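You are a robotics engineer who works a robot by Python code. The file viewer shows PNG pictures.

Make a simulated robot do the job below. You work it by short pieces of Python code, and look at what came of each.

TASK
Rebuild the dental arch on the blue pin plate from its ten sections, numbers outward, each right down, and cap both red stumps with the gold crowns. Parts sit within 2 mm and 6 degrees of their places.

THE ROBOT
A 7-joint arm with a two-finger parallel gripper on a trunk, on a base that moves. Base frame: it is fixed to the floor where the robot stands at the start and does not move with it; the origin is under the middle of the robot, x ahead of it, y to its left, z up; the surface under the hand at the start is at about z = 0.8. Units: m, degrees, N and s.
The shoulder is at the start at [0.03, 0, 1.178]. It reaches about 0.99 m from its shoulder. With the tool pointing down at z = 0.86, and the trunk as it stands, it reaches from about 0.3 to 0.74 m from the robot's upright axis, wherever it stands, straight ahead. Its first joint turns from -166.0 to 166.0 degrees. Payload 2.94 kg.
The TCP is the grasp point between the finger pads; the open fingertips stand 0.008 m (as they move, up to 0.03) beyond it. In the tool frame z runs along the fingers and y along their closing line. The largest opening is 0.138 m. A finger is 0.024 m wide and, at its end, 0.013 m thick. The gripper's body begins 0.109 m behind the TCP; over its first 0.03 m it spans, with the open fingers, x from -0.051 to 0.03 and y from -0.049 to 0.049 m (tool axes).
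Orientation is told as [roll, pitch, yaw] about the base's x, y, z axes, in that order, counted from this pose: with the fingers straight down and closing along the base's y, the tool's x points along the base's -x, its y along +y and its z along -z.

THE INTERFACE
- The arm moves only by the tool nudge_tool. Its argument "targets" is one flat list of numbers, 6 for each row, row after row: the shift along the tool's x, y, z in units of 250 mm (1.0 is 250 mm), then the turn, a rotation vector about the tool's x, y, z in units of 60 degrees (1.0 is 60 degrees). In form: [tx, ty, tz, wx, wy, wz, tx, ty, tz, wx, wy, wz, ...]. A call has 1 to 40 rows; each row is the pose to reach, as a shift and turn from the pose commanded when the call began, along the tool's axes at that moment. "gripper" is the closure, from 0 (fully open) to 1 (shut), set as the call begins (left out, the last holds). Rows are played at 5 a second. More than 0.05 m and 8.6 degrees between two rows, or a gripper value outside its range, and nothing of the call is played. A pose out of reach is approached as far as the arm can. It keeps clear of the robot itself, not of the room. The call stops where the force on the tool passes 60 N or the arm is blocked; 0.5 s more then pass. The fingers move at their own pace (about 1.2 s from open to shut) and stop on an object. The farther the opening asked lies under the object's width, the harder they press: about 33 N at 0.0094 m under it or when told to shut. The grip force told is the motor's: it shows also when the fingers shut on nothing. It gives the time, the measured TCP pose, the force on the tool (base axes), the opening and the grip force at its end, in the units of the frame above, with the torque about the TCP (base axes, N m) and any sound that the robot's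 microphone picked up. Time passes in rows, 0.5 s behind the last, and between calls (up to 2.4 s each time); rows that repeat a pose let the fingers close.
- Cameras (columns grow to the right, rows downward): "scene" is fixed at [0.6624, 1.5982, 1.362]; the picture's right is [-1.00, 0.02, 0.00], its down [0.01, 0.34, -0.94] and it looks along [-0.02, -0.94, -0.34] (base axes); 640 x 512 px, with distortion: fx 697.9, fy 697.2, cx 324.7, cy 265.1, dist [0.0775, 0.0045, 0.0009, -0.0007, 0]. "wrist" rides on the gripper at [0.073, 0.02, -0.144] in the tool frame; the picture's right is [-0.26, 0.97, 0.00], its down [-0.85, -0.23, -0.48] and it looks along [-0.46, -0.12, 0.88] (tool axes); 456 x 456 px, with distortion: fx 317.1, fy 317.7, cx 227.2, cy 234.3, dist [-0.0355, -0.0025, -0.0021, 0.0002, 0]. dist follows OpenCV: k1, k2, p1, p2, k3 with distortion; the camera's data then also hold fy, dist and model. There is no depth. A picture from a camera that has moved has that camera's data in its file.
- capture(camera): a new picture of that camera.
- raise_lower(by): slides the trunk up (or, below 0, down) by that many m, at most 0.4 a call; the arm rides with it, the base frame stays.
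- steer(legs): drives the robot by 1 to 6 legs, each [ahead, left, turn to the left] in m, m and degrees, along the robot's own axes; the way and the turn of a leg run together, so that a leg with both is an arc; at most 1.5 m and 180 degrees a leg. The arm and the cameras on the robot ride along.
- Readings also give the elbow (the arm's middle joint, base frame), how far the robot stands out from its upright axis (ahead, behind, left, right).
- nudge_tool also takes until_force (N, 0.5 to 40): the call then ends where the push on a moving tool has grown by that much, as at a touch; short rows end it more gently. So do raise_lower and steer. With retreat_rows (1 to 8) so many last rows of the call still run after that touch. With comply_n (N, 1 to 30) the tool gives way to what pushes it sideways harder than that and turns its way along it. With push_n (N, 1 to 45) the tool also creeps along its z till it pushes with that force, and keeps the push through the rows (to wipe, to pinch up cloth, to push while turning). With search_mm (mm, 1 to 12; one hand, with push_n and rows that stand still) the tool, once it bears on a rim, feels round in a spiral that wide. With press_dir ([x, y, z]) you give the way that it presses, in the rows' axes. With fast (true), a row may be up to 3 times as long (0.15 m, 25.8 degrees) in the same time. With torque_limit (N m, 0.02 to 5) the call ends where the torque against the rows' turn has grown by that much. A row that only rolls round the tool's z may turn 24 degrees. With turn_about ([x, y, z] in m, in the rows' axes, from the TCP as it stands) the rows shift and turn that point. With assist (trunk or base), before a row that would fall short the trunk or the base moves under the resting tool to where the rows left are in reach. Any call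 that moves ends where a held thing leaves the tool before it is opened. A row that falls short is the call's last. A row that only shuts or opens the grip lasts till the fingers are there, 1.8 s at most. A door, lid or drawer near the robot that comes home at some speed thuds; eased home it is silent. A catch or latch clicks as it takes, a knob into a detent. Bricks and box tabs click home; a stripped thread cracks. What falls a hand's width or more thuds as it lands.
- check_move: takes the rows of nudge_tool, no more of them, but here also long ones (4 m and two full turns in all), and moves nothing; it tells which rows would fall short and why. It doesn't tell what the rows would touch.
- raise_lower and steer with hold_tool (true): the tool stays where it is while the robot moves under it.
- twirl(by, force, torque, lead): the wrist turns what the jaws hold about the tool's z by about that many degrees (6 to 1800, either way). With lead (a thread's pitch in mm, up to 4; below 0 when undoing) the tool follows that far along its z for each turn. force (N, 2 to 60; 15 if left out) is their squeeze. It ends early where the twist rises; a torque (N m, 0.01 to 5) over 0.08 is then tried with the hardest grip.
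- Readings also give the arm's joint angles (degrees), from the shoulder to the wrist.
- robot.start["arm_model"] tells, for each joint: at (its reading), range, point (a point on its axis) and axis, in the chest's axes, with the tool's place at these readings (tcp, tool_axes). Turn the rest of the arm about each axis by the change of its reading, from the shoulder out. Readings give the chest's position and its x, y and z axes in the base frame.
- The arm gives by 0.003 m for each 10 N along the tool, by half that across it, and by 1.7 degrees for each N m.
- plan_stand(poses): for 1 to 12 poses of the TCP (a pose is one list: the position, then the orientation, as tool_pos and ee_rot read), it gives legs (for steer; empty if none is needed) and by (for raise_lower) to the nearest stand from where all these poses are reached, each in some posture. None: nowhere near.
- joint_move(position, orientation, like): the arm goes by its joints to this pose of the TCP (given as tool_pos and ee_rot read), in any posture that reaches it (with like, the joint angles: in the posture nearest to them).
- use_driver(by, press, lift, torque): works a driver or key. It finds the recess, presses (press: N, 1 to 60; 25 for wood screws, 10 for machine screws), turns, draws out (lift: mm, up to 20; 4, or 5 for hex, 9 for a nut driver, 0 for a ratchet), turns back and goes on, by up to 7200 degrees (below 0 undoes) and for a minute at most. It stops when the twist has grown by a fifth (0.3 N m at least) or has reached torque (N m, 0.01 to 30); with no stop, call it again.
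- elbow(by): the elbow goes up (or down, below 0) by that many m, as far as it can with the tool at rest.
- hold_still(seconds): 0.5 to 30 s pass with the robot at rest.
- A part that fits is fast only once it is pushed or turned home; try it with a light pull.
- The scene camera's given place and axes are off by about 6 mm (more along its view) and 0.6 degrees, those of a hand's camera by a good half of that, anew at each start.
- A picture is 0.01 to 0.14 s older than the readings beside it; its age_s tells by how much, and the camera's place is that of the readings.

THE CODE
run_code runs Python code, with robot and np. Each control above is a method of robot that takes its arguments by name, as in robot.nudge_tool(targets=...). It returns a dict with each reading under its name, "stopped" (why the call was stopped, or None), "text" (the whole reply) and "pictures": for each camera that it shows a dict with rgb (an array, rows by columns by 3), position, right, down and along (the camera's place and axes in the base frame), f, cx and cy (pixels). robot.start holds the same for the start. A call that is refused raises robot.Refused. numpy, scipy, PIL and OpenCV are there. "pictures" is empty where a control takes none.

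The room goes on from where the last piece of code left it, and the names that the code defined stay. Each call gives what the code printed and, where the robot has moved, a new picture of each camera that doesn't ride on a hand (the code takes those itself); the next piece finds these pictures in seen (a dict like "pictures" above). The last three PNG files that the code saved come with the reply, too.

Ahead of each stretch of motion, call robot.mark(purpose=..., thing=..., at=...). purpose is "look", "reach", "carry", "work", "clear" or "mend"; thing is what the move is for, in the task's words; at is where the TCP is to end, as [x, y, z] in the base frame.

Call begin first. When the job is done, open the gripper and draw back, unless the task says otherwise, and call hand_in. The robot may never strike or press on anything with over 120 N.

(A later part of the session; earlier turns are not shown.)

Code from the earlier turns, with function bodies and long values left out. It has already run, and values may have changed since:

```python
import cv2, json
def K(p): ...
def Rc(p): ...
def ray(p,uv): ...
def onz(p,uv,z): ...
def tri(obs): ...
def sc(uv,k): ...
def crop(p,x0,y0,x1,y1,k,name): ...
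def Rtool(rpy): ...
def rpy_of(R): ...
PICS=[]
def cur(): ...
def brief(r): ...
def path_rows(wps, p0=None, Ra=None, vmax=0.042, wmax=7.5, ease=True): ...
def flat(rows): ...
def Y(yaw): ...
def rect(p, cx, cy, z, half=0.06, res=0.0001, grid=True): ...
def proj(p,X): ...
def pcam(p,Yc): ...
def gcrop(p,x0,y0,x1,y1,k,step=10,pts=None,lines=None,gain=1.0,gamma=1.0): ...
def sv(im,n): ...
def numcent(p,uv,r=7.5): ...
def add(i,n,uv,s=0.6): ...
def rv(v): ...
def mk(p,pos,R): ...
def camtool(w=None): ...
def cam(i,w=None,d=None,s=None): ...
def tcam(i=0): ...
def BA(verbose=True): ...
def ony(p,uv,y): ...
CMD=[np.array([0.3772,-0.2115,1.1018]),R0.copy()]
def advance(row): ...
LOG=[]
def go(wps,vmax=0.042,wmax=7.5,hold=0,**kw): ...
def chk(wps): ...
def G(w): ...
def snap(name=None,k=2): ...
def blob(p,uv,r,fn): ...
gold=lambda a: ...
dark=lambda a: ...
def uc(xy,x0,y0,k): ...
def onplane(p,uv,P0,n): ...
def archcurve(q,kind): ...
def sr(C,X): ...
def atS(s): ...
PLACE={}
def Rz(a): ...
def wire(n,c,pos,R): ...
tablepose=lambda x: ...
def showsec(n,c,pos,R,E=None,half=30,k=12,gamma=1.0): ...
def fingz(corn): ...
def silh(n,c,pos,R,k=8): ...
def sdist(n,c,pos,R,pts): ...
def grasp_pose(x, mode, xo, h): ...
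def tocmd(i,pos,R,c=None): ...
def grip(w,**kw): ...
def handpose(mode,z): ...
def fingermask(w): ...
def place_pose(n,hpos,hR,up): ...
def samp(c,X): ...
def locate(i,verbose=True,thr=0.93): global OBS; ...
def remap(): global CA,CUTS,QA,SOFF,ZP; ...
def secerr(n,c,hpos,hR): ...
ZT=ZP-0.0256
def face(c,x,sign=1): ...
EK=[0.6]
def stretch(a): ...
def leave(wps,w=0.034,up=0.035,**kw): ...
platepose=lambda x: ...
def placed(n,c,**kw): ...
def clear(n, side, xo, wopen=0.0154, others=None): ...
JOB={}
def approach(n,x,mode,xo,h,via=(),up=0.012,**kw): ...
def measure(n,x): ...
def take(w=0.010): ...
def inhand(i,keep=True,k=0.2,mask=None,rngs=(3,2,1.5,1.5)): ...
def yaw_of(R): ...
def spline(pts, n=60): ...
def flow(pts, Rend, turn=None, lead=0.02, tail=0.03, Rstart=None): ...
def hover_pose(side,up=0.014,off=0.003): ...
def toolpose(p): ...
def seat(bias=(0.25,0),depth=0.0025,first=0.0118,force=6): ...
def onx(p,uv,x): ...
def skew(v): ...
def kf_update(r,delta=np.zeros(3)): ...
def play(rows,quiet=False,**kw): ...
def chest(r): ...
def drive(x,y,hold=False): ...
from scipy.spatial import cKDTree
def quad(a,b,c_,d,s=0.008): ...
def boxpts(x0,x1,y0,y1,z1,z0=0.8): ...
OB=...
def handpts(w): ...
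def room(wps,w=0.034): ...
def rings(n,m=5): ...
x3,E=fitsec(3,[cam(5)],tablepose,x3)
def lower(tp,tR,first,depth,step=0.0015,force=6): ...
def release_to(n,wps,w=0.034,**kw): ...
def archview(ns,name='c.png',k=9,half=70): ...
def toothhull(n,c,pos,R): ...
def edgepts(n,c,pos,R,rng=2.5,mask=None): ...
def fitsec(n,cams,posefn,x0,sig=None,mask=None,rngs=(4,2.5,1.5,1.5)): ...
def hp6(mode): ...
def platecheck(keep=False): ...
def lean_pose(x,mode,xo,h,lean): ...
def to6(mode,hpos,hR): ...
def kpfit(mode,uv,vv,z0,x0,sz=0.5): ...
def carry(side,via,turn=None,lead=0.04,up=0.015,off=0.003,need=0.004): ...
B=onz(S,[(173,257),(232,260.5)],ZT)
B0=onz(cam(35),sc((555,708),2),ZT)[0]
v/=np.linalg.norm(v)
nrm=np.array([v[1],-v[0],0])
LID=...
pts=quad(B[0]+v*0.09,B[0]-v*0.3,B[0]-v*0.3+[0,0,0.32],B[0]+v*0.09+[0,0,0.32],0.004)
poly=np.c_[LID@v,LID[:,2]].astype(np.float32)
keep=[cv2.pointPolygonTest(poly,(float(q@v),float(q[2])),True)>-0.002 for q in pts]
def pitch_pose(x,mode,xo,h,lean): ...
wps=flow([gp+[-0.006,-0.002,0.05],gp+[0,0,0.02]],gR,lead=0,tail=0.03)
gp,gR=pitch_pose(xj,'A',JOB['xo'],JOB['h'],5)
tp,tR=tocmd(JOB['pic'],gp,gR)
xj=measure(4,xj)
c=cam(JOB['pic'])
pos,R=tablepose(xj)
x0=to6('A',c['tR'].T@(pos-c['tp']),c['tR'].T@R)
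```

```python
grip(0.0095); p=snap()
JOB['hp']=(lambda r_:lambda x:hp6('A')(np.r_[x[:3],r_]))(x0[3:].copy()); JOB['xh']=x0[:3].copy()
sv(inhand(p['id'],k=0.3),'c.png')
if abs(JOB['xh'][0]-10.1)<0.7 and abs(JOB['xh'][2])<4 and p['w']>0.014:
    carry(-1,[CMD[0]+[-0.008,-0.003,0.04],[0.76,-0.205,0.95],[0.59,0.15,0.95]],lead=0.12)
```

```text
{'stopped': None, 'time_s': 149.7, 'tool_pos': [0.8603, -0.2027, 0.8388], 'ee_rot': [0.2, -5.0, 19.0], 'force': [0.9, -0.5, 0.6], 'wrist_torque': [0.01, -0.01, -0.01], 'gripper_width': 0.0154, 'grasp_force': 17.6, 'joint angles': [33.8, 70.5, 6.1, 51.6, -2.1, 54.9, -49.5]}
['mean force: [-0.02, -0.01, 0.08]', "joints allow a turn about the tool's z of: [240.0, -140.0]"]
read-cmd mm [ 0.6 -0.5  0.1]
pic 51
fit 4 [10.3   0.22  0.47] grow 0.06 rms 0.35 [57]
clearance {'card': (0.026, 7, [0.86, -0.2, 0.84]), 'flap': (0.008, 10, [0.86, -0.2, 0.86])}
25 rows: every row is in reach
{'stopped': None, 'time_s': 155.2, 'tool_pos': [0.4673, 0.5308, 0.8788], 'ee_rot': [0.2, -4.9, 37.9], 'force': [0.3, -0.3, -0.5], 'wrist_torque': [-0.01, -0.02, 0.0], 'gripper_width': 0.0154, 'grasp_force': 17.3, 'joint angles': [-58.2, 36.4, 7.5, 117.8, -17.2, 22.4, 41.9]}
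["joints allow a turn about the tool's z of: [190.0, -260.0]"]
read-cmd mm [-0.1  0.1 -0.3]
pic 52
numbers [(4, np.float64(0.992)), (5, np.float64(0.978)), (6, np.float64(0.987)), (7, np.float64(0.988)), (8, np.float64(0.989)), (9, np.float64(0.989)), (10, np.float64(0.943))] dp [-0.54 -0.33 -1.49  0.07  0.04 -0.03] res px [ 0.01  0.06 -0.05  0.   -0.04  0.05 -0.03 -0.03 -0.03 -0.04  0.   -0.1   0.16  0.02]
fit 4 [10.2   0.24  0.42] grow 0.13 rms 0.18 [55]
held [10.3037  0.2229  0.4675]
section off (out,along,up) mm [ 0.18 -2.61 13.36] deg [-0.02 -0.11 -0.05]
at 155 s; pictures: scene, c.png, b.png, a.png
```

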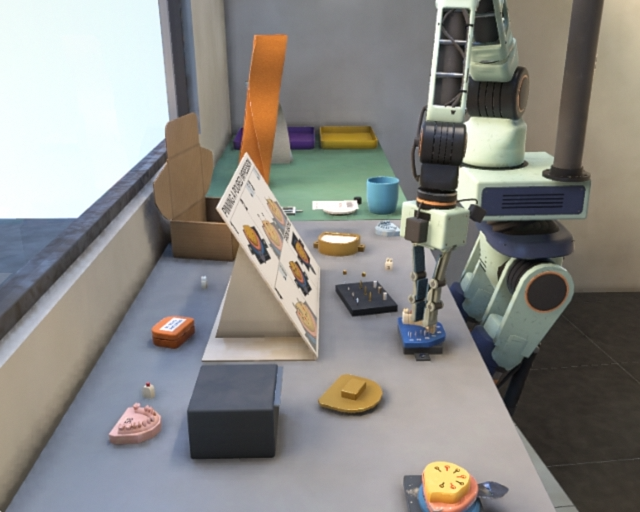

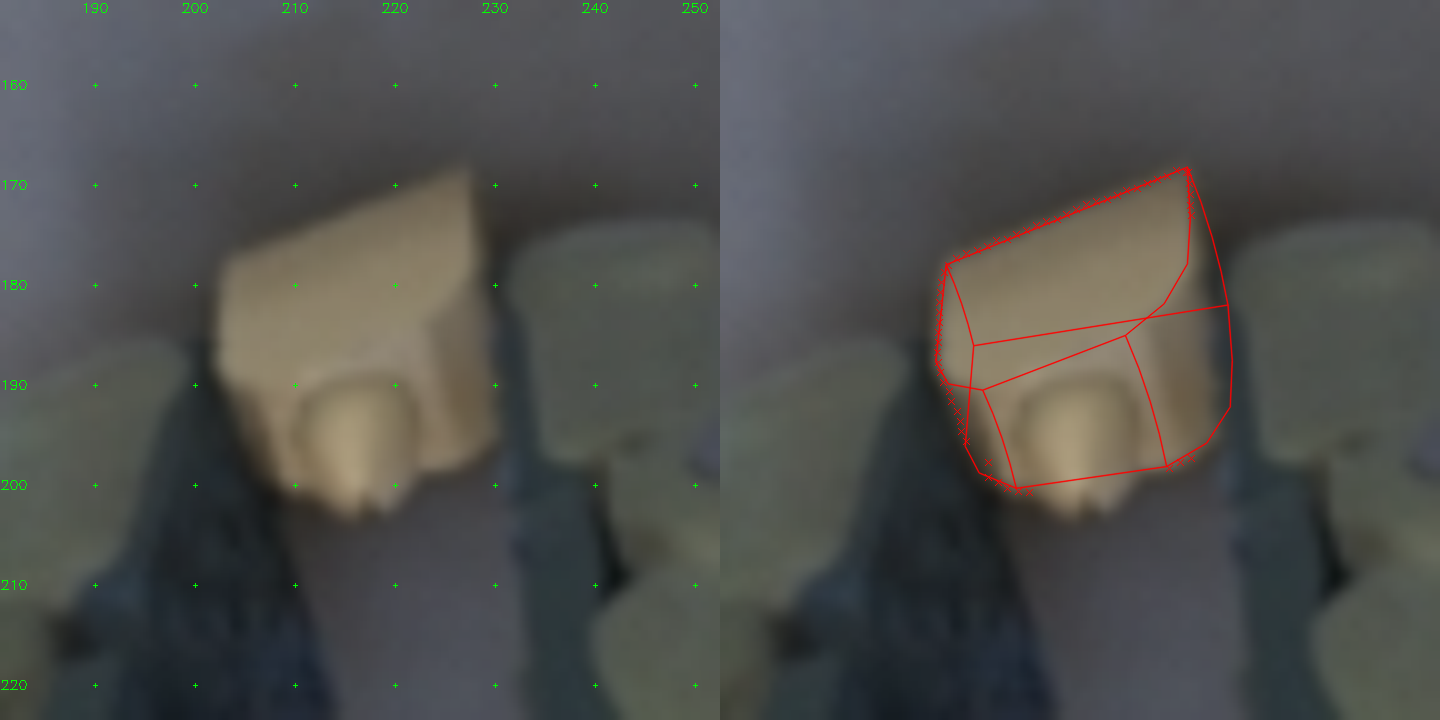

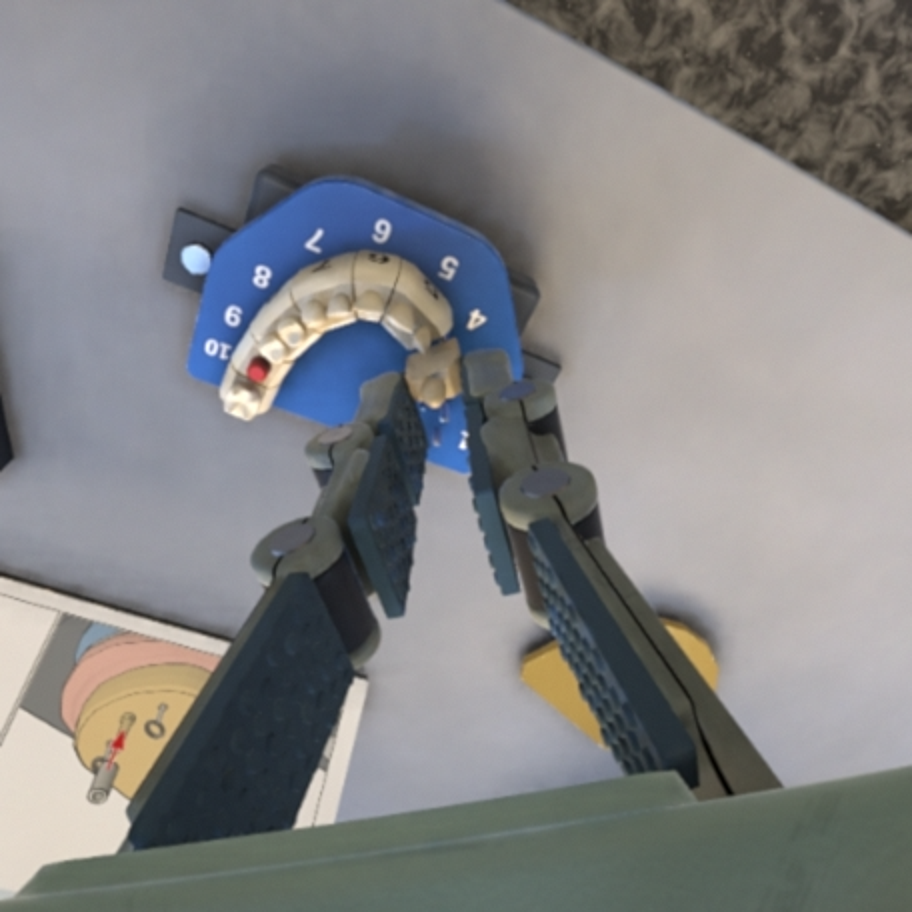

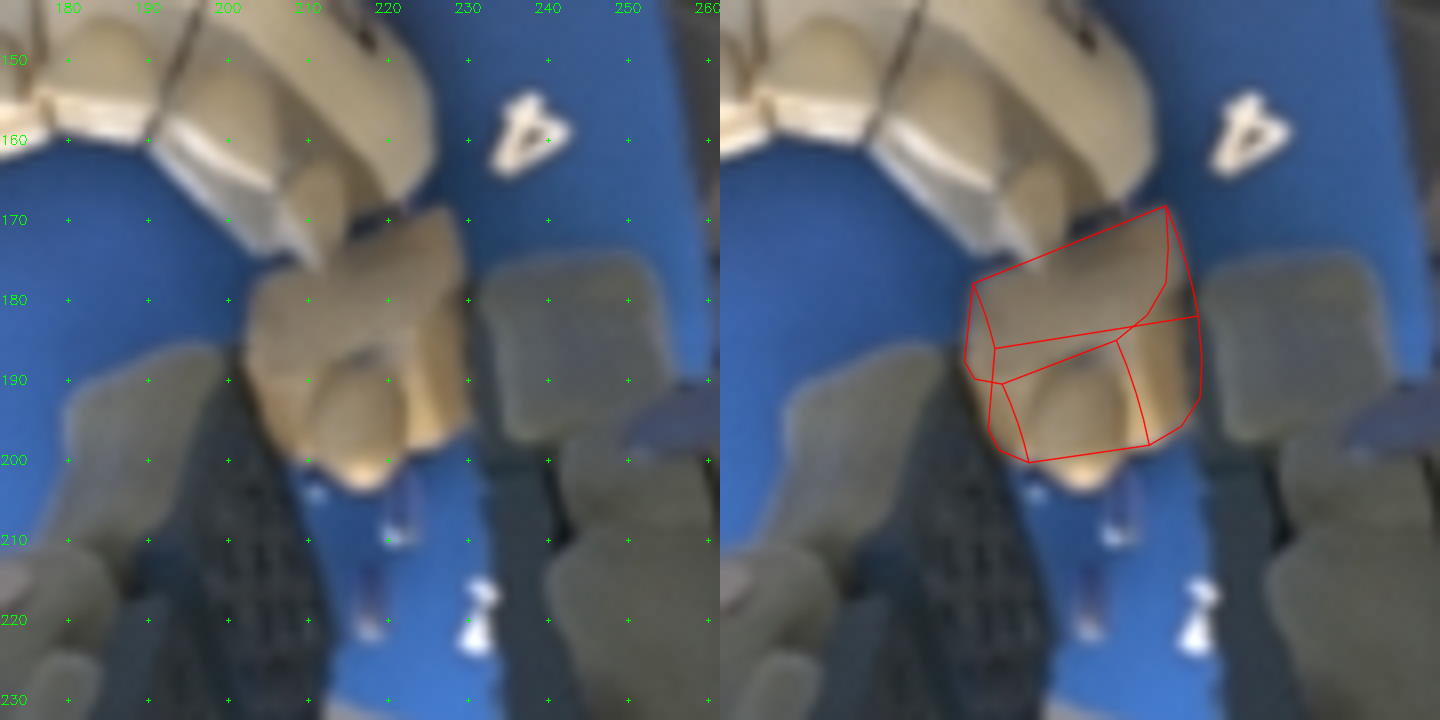

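```python
JOB['xh']=np.array([10.25,0.23,0.45])
seat(bias=(0.15,-0.25),first=0.012,depth=0.002,force=5)
```

```text
[0.4655 0.5292 0.8658] [-0.0541 -4.97   38.1239]
{'stopped': "stopped in row 8: the force on the tool changed by as much as was asked; the commanded pose now lies on the row's line, as far along as the tool got", 'time_s': 157.3, 'tool_pos': [0.4653, 0.5299, 0.875], 'ee_rot': [0.2, -4.9, 37.9], 'force': [-0.3, -0.6, 0.3], 'wrist_torque': [-0.03, 0.01, 0.02], 'gripper_width': 0.0154, 'grasp_force': 18.0, 'joint angles': [-58.5, 36.9, 7.2, 117.9, -17.3, 21.8, 42.2]}
["joints allow a turn about the tool's z of: [190.0, -260.0]", "stopped in row 8: the force on the tool changed by as much as was asked; the commanded pose now lies on the row's line, as far along as the tool got"]
read-cmd mm [0. 0. 0.]
rows 13
above seat mm 9.2
pic 53
numbers [(4, np.float64(0.991)), (5, np.float64(0.979)), (6, np.float64(0.986)), (7, np.float64(0.984)), (8, np.float64(0.989)), (9, np.float64(0.99)), (10, np.float64(0.937))] dp [ 0.17  0.43 -1.38  0.1   0.03 -0.06] res px [-0.02  0.08 -0.02  0.01 -0.05  0.03 -0.02 -0.02 -0.01 -0.02 -0.01 -0.12  0.16  0.02]
fit 4 [10.1   0.27 -1.54] grow 0.16 rms 0.28 [36]
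held [10.25  0.23  0.45]
section off (out,along,up) mm [ 0.44 -1.35  9.41] deg [-0.03 -0.05 -0.04]
at 157 s; pictures: scene, b.png, a.png
```

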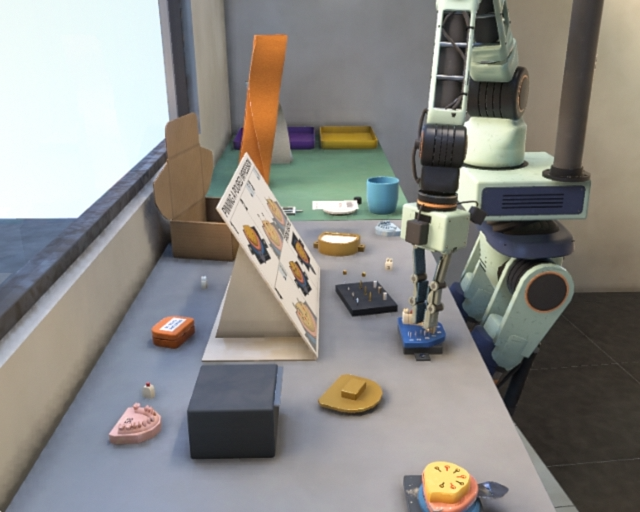

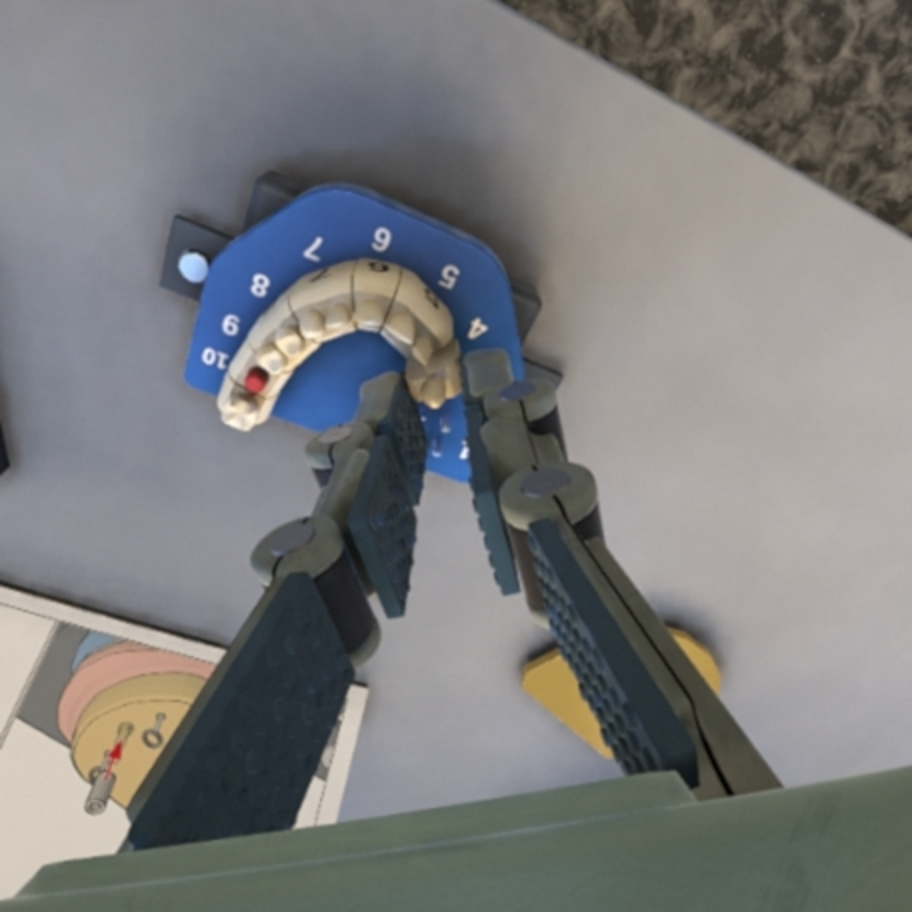

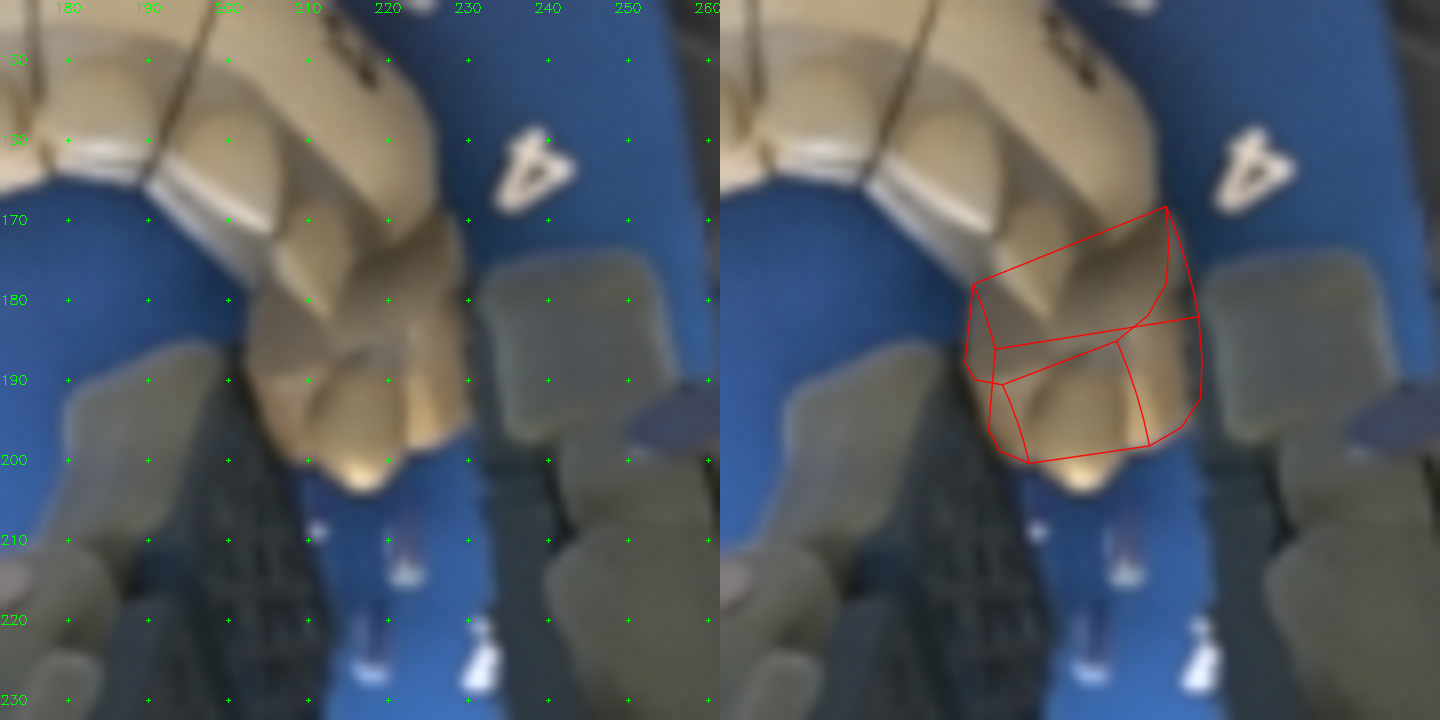

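```python
def trim(up,bias=(0.15,0)):
    n=JOB['n']; pp,pR=place_pose(n,*JOB['hp'](JOB['xh']),up); pp=pp+Rz(PLACE[n][1])@[bias[0]/1000,bias[1]/1000,0]
    go([tocmd(JOB['pic'],pp,pR)],vmax=0.004,quiet=True); return platecheck()
robot.mark(purpose='mend',thing='section 4',at=JOB['seat'][0].tolist())
e,a=trim(0.011)
```

```text
pic 54
numbers [(4, np.float64(0.991)), (5, np.float64(0.977)), (6, np.float64(0.983)), (7, np.float64(0.989)), (8, np.float64(0.987)), (9, np.float64(0.992)), (10, np.float64(0.957))] dp [ 0.67 -0.88 -0.34  0.06  0.02 -0.11] res px [ 0.04  0.11 -0.09  0.02  0.01  0.06 -0.05 -0.05  0.02 -0.05 -0.06 -0.09  0.11 -0.  ]
fit 4 [10.13  0.32  0.34] grow 0.22 rms 0.20 [36]
held [10.25  0.23  0.45]
section off (out,along,up) mm [-0.74  0.56 11.22] deg [ 0.02 -0.02 -0.07]
at 158 s; pictures: scene, b.png, a.png
```

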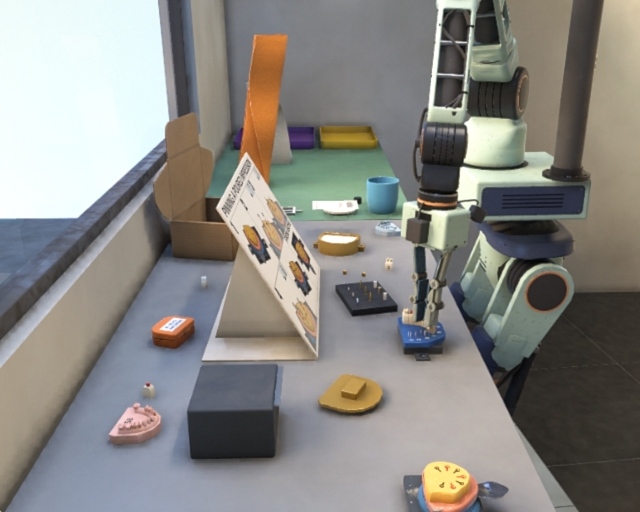

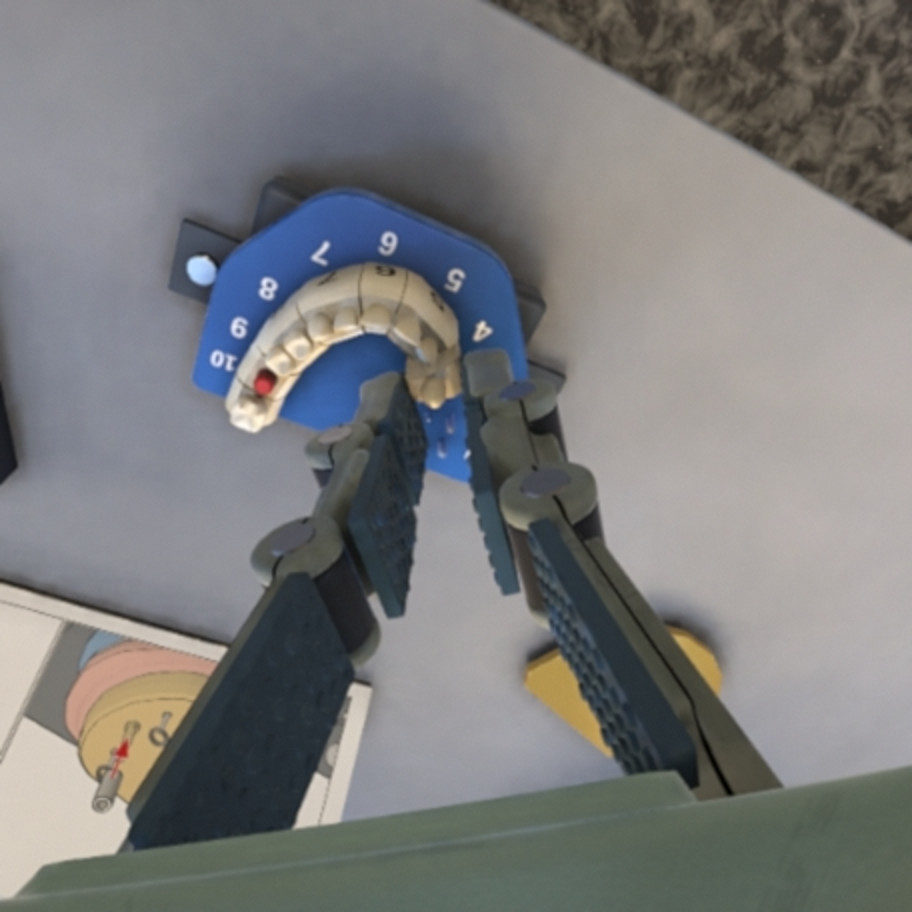

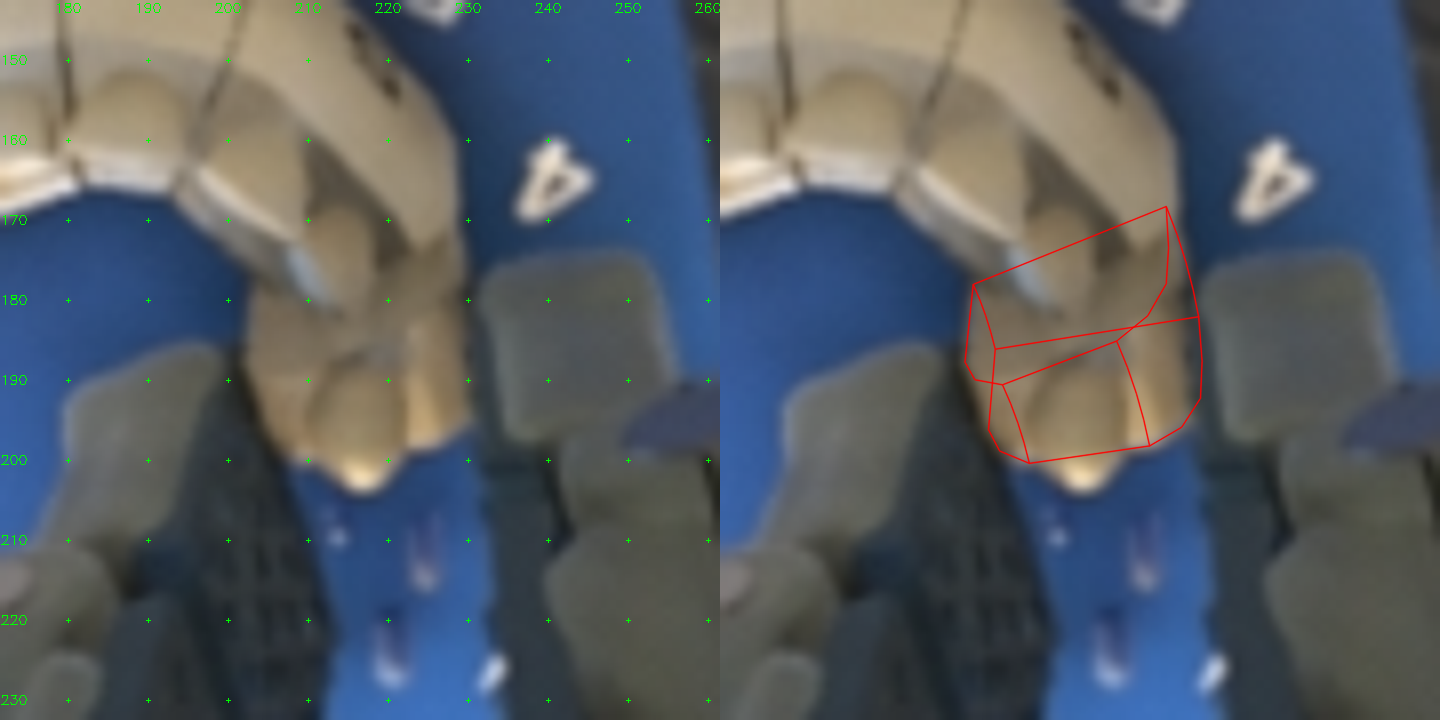

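```python
e,a=platecheck(); print(PICS[-1]['age_s'],PICS[-2]['age_s'],PICS[-1]['tp'],PICS[-2]['tp'],CMD[0])
for r in LOG[-4:]: print(r['time_s'],r['chest position'],r['chest axes'],r['joint angles'],r['force'])
```

```text
pic 55
numbers [(4, np.float64(0.991)), (5, np.float64(0.977)), (6, np.float64(0.983)), (7, np.float64(0.989)), (8, np.float64(0.987)), (9, np.float64(0.992)), (10, np.float64(0.957))] dp [ 0.67 -0.88 -0.34  0.06  0.02 -0.11] res px [ 0.05  0.11 -0.09  0.02  0.01  0.06 -0.05 -0.05  0.02 -0.05 -0.05 -0.09  0.11 -0.  ]
fit 4 [10.1   0.33  0.85] grow 0.22 rms 0.32 [36]
held [10.25  0.23  0.45]
section off (out,along,up) mm [-0.74  0.56 11.22] deg [ 0.02 -0.02 -0.07]
0.032 0.032 [0.4634 0.5293 0.8752] [0.4634 0.5293 0.8752] [0.4644 0.5284 0.8759]
149.7 [0.2364, 0.1321, 1.1773] [[1.0, 0.004, 0.0], [-0.004, 1.0, 0.0], [0.0, 0.0, 1.0]] [33.8, 70.5, 6.1, 51.6, -2.1, 54.9, -49.5] [0.9, -0.5, 0.6]
155.2 [0.2363, 0.1319, 1.1773] [[1.0, 0.004, 0.0], [-0.004, 1.0, 0.0002], [0.0, -0.0002, 1.0]] [-58.2, 36.4, 7.5, 117.8, -17.2, 22.4, 41.9] [0.3, -0.3, -0.5]
157.3 [0.2364, 0.1321, 1.1773] [[1.0, 0.004, 0.0], [-0.004, 1.0, 0.0], [0.0, 0.0, 1.0]] [-58.5, 36.9, 7.2, 117.9, -17.3, 21.8, 42.2] [-0.3, -0.6, 0.3]
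158.1 [0.2364, 0.132, 1.1773] [[1.0, 0.004, 0.0], [-0.004, 1.0, 0.0], [0.0, 0.0, 1.0]] [-58.5, 36.4, 7.2, 118.4, -17.3, 21.8, 42.2] [0.0, -0.5, 0.3]
at 158 s; pictures: b.png, a.png
```

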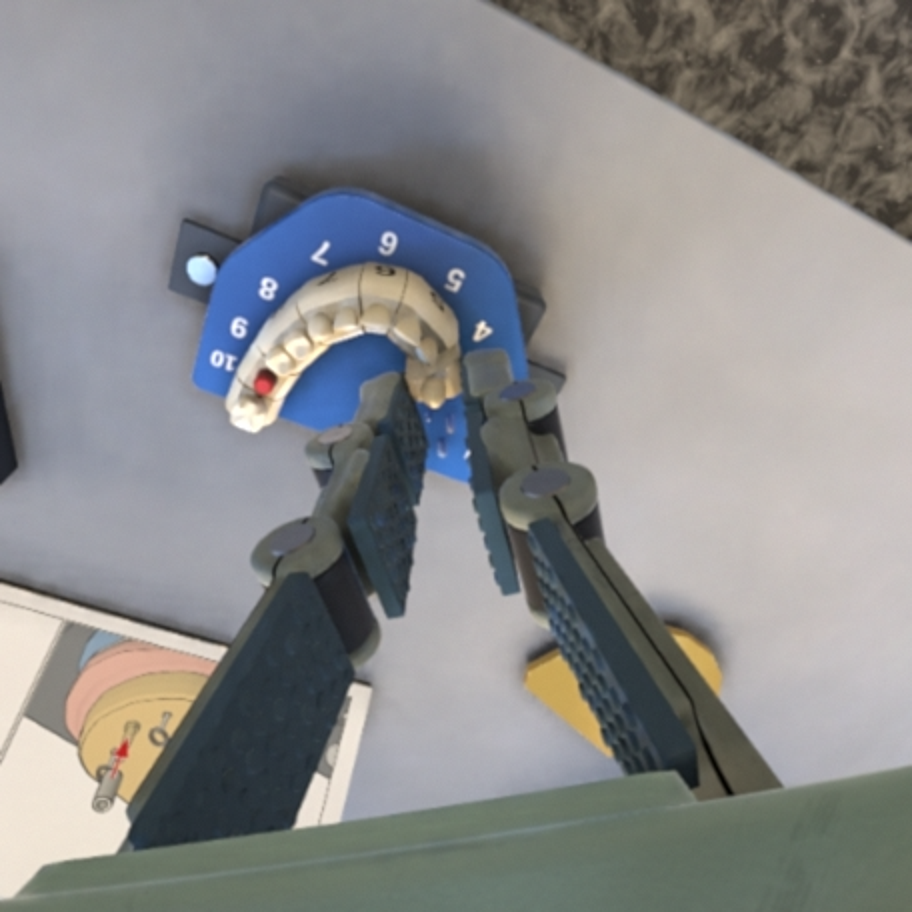

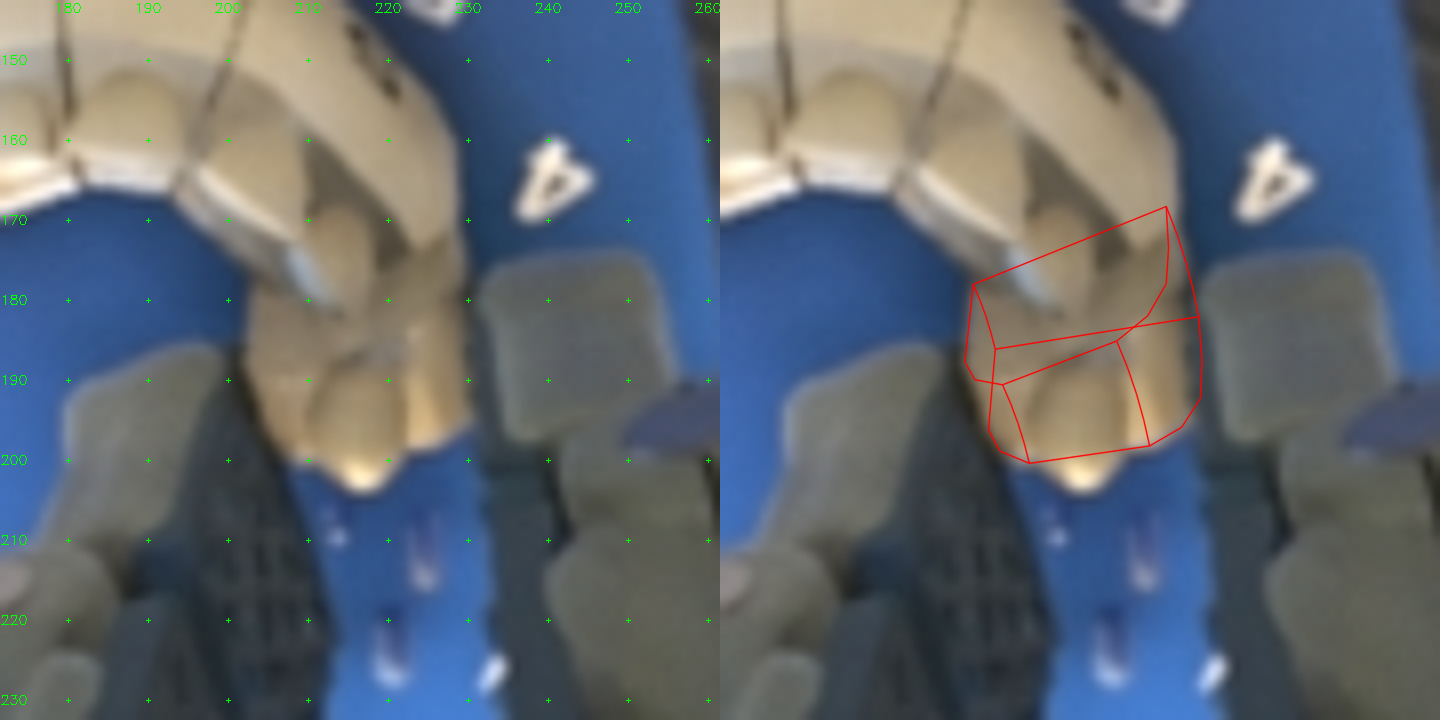

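```python
e,a=trim(0.0095,bias=(0.05,0.35))
if abs(e[0]-0.15)<0.5 and abs(e[1])<0.5:
    robot.mark(purpose='carry',thing='section 4',at=JOB['seat'][0].tolist())
    seat(bias=(0.15,0),first=e[2]/1000-0.001,depth=0.002,force=5)
```

```text
pic 56
numbers [(4, np.float64(0.988)), (5, np.float64(0.978)), (6, np.float64(0.985)), (7, np.float64(0.988)), (8, np.float64(0.989)), (9, np.float64(0.988)), (10, np.float64(0.959))] dp [ 0.46 -0.81 -0.75  0.09  0.03 -0.17] res px [-0.02  0.14 -0.06  0.02  0.    0.06 -0.01 -0.07 -0.03 -0.04  0.01 -0.15  0.1   0.03]
fit 4 [10.16  0.29 -0.34] grow 0.18 rms 0.24 [38]
held [10.25  0.23  0.45]
section off (out,along,up) mm [0.23 0.53 9.65] deg [-0.01  0.01 -0.06]
at 159 s; pictures: scene, b.png, a.png
```

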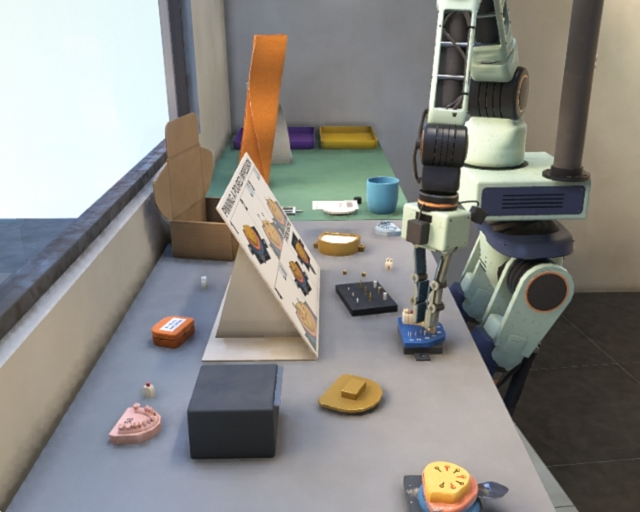

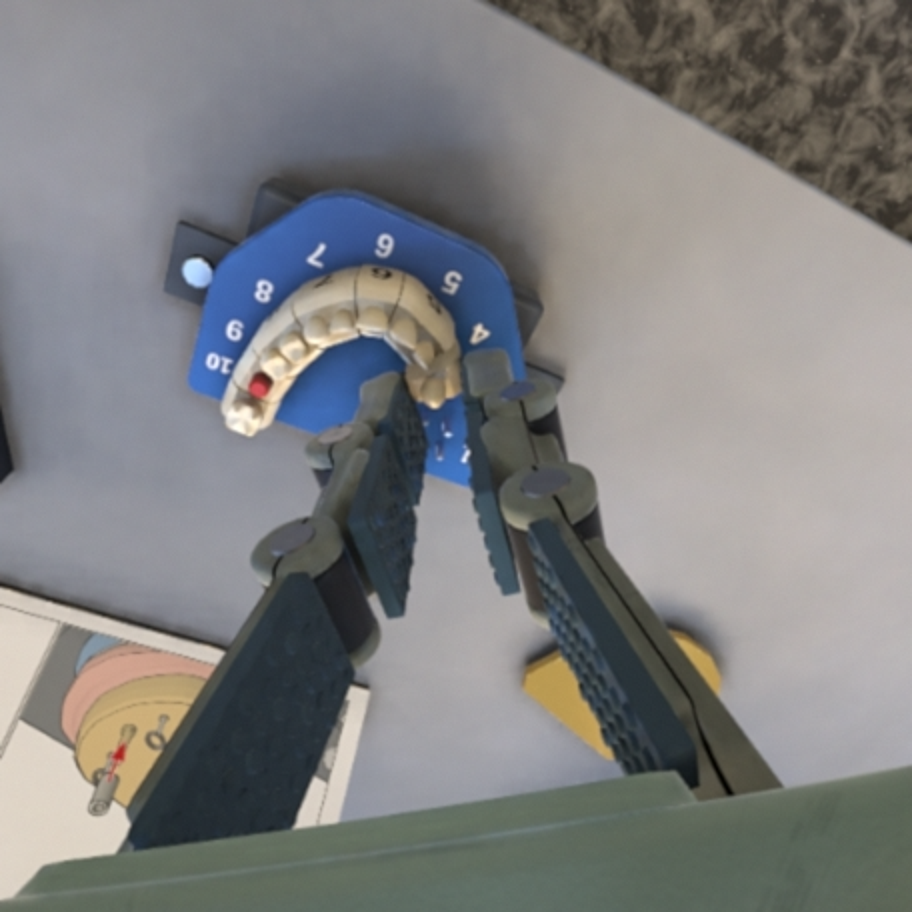

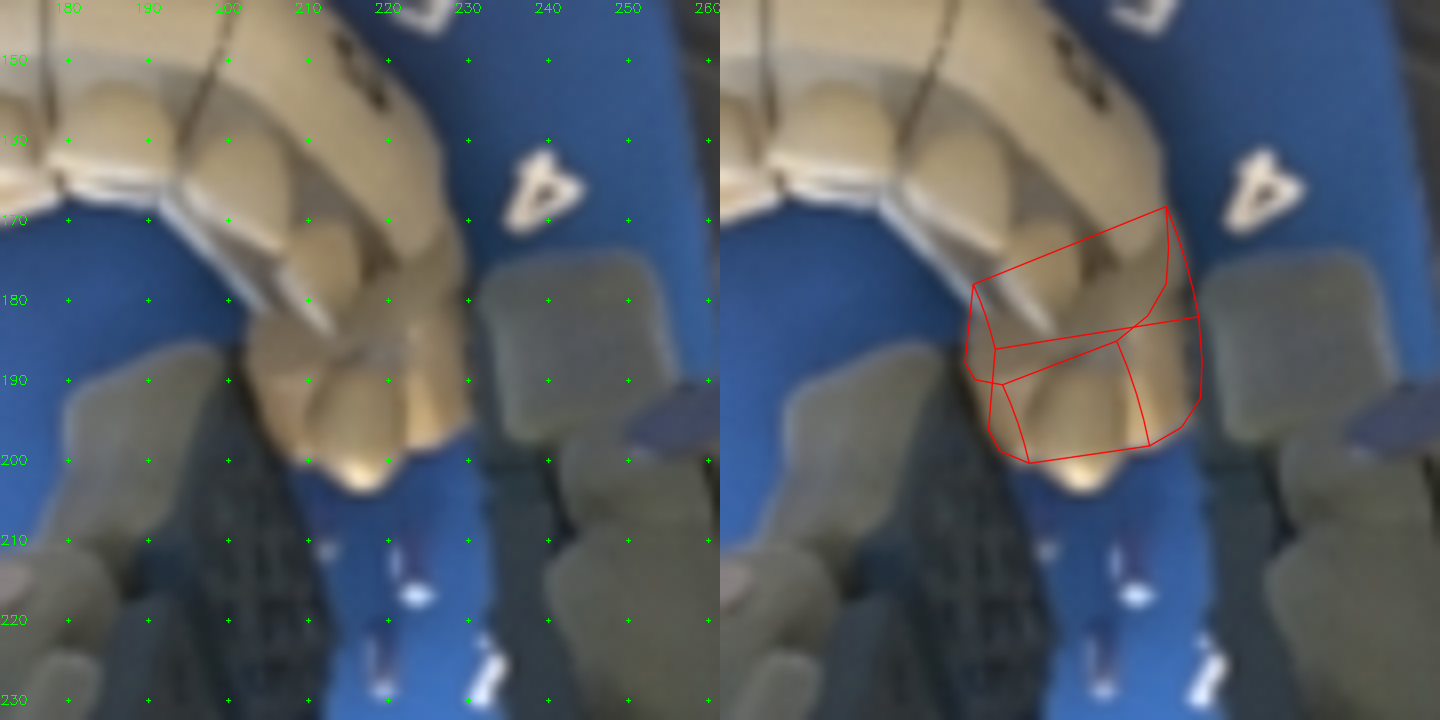

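```python
robot.mark(purpose='carry',thing='section 4',at=JOB['seat'][0].tolist())
seat(bias=(0.2,0.15),first=0.009,depth=0.002,force=5)
```

```text
[0.4643 0.5294 0.8649] [-0.092  -4.9475 38.2753]
{'stopped': "stopped in row 10: the force on the tool changed by as much as was asked; the commanded pose now lies on the row's line, as far along as the tool got", 'time_s': 161.5, 'tool_pos': [0.4639, 0.5295, 0.8648], 'ee_rot': [-0.3, -4.8, 38.5], 'force': [0.4, 0.3, -0.1], 'wrist_torque': [0.01, 0.05, -0.02], 'gripper_width': 0.0154, 'grasp_force': 17.2, 'joint angles': [-59.5, 38.1, 6.3, 117.9, -17.8, 20.7, 42.6]}
["joints allow a turn about the tool's z of: [200.0, -260.0]", "stopped in row 10: the force on the tool changed by as much as was asked; the commanded pose now lies on the row's line, as far along as the tool got"]
read-cmd mm [0. 0. 0.]
rows 10
above seat mm -0.1
pic 57
numbers [(5, np.float64(0.977)), (6, np.float64(0.983)), (7, np.float64(0.979)), (8, np.float64(0.984)), (9, np.float64(0.988)), (10, np.float64(0.945))] dp [ 0.34 -0.9  -0.51  0.01  0.    0.08] res px [-0.04  0.   -0.02  0.03 -0.04 -0.04  0.02 -0.01 -0.04 -0.07  0.12  0.09]
fit 4 [10.14  0.36  2.25] grow 0.21 rms 0.40 [31]
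held [10.25  0.23  0.45]
section off (out,along,up) mm [-0.02  0.3   0.09] deg [0.04 0.14 0.31]
at 162 s; pictures: scene, b.png, a.png
```

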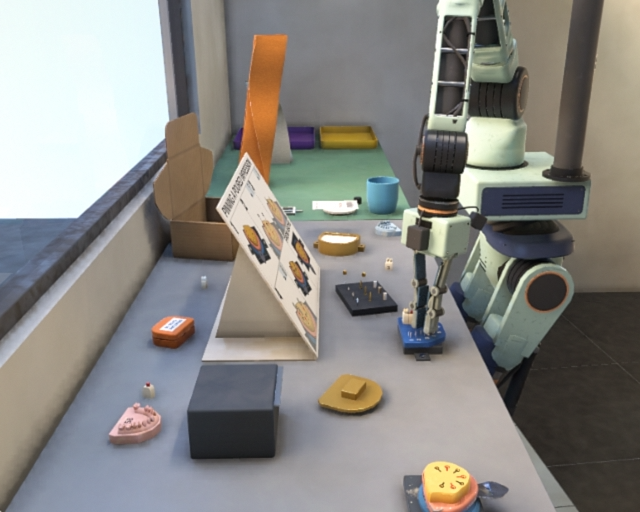

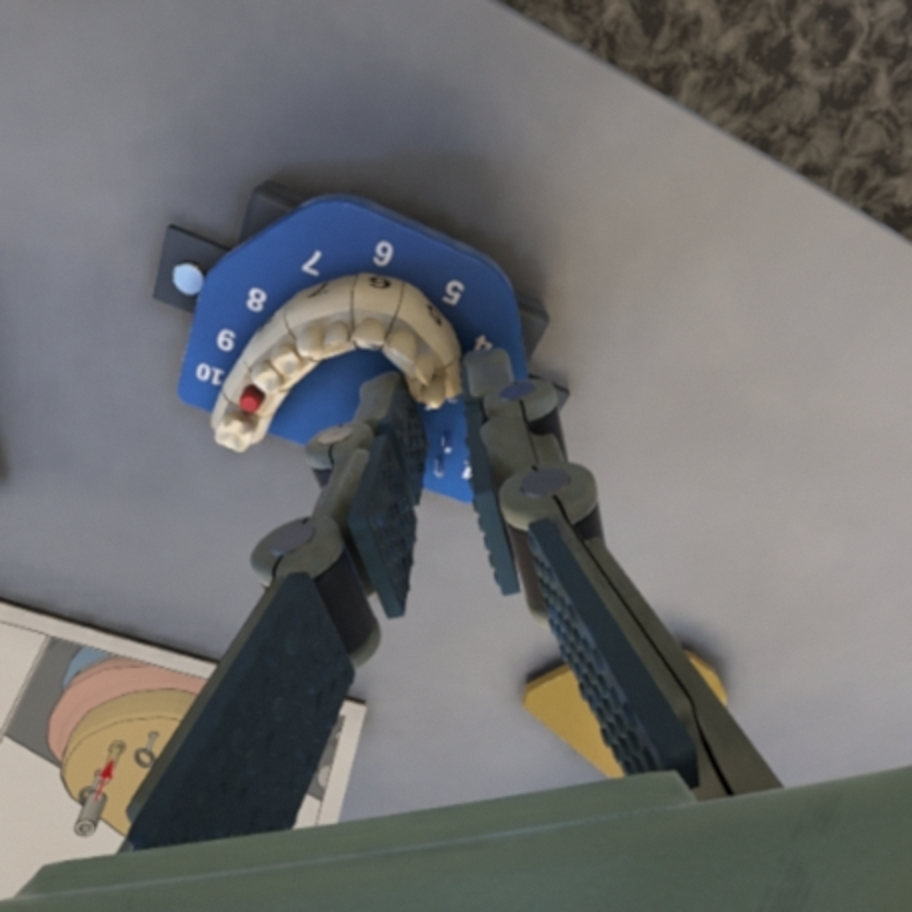

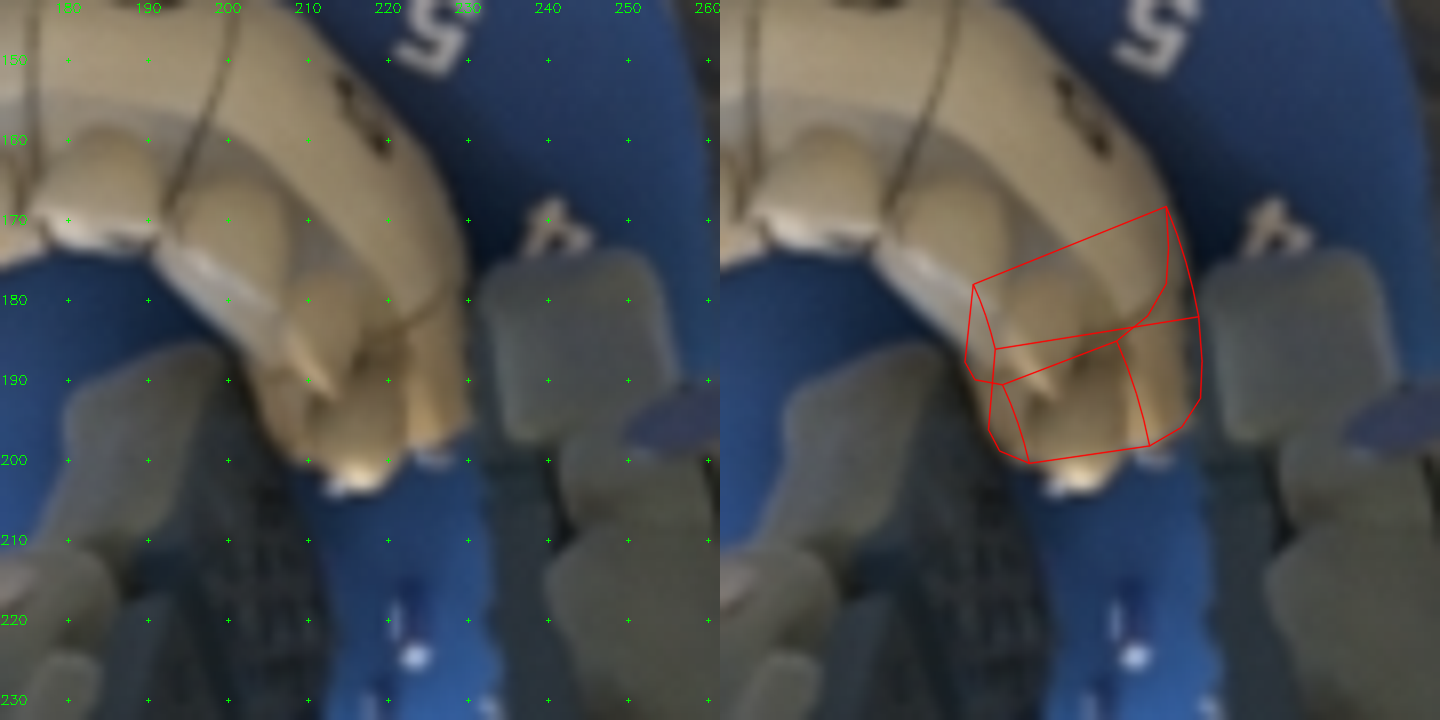

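```python
robot.mark(purpose='clear',thing='section 4',at=(CMD[0]+[0,0,0.04]).tolist())
leave([],w=0.028,up=0.04,quiet=True); c=archview([4,5,6,7,8,9,10])
EK[0]=0.5; x3,E=fitsec(3,[cam(15)],tablepose,x3)
JOB.update(n=3,mode='A',xo=0.0064,h=0.0062)
gp,gR=grasp_pose(x3,'A',JOB['xo'],JOB['h'])
robot.mark(purpose='reach',thing='section 3',at=gp.tolist())
drive(0.13,0.26,hold=True)
wps=flow([[0.485,0.22,0.905],gp+[0,0,0.05],gp+[0,0,0.024]],gR,lead=0)
if room(wps,0.028)>0.008 and 'every row' in chk(wps+[(gp,gR)])['text']:
    go(wps); x3=measure(3,x3)
```

```text
pic 58
numbers [(1, np.float64(0.99)), (2, np.float64(0.989)), (3, np.float64(0.989)), (4, np.float64(0.988)), (5, np.float64(0.971)), (6, np.float64(0.992)), (7, np.float64(0.992)), (8, np.float64(0.994)), (9, np.float64(0.991)), (10, np.float64(0.969))] dp [ 0.7  -1.13 -1.35  0.01  0.02  0.13] res px [ 0.04 -0.05  0.16 -0.01  0.04  0.01 -0.11  0.01 -0.14  0.05 -0.06  0.08 -0.02 -0.02  0.03 -0.01 -0.04 -0.09  0.11 -0.  ]
fit 3 [482.58 149.68  71.06] grow 0.10 rms 0.22 [87]
before update [-0.5  0.2  0.2]
{'stopped': None, 'time_s': 167.0, 'tool_pos': [0.4637, 0.5296, 0.9066], 'ee_rot': [-0.2, -4.9, 38.4], 'force': [0.0, -0.1, -0.8], 'wrist_torque': [0.02, -0.02, 0.0], 'gripper_width': 0.0284, 'grasp_force': 0.0, 'joint angles': [-31.9, 28.7, 11.2, 126.7, -16.4, 20.9, 18.4]}
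{'robot x, y, heading': [0.129, 0.2631, 0.3], 'chest position': [0.1324, 0.2609, 1.1781], 'chest axes': [[1.0, 0.004, 0.0003], [-0.004, 1.0, -0.0001], [-0.0003, 0.0001, 1.0]], 'elbow': [0.3283, 0.3748, 1.4735]}
clearance {'block': (0.039, 2, [0.48, 0.23, 0.9])}
12 rows: every row is in reach
{'stopped': None, 'time_s': 169.8, 'tool_pos': [0.4889, 0.1457, 0.8592], 'ee_rot': [0.0, 0.0, -18.9], 'force': [0.7, -0.9, -0.8], 'wrist_torque': [0.01, -0.03, -0.01], 'gripper_width': 0.0284, 'grasp_force': 0.1, 'joint angles': [21.1, 33.1, 1.5, 132.5, -2.3, 14.5, 1.5]}
["joints allow a turn about the tool's z of: [240.0, -240.0]"]
read-cmd mm [ 0.1 -1.  -0.6]
pic 59
fit 3 [481.3  149.48  72.11] grow 0.15 rms 0.34 [84]
in tool [ 8.12  0.33 60.19] yaw 1.0
at 170 s; pictures: scene, c.png, b.png, a.png
```

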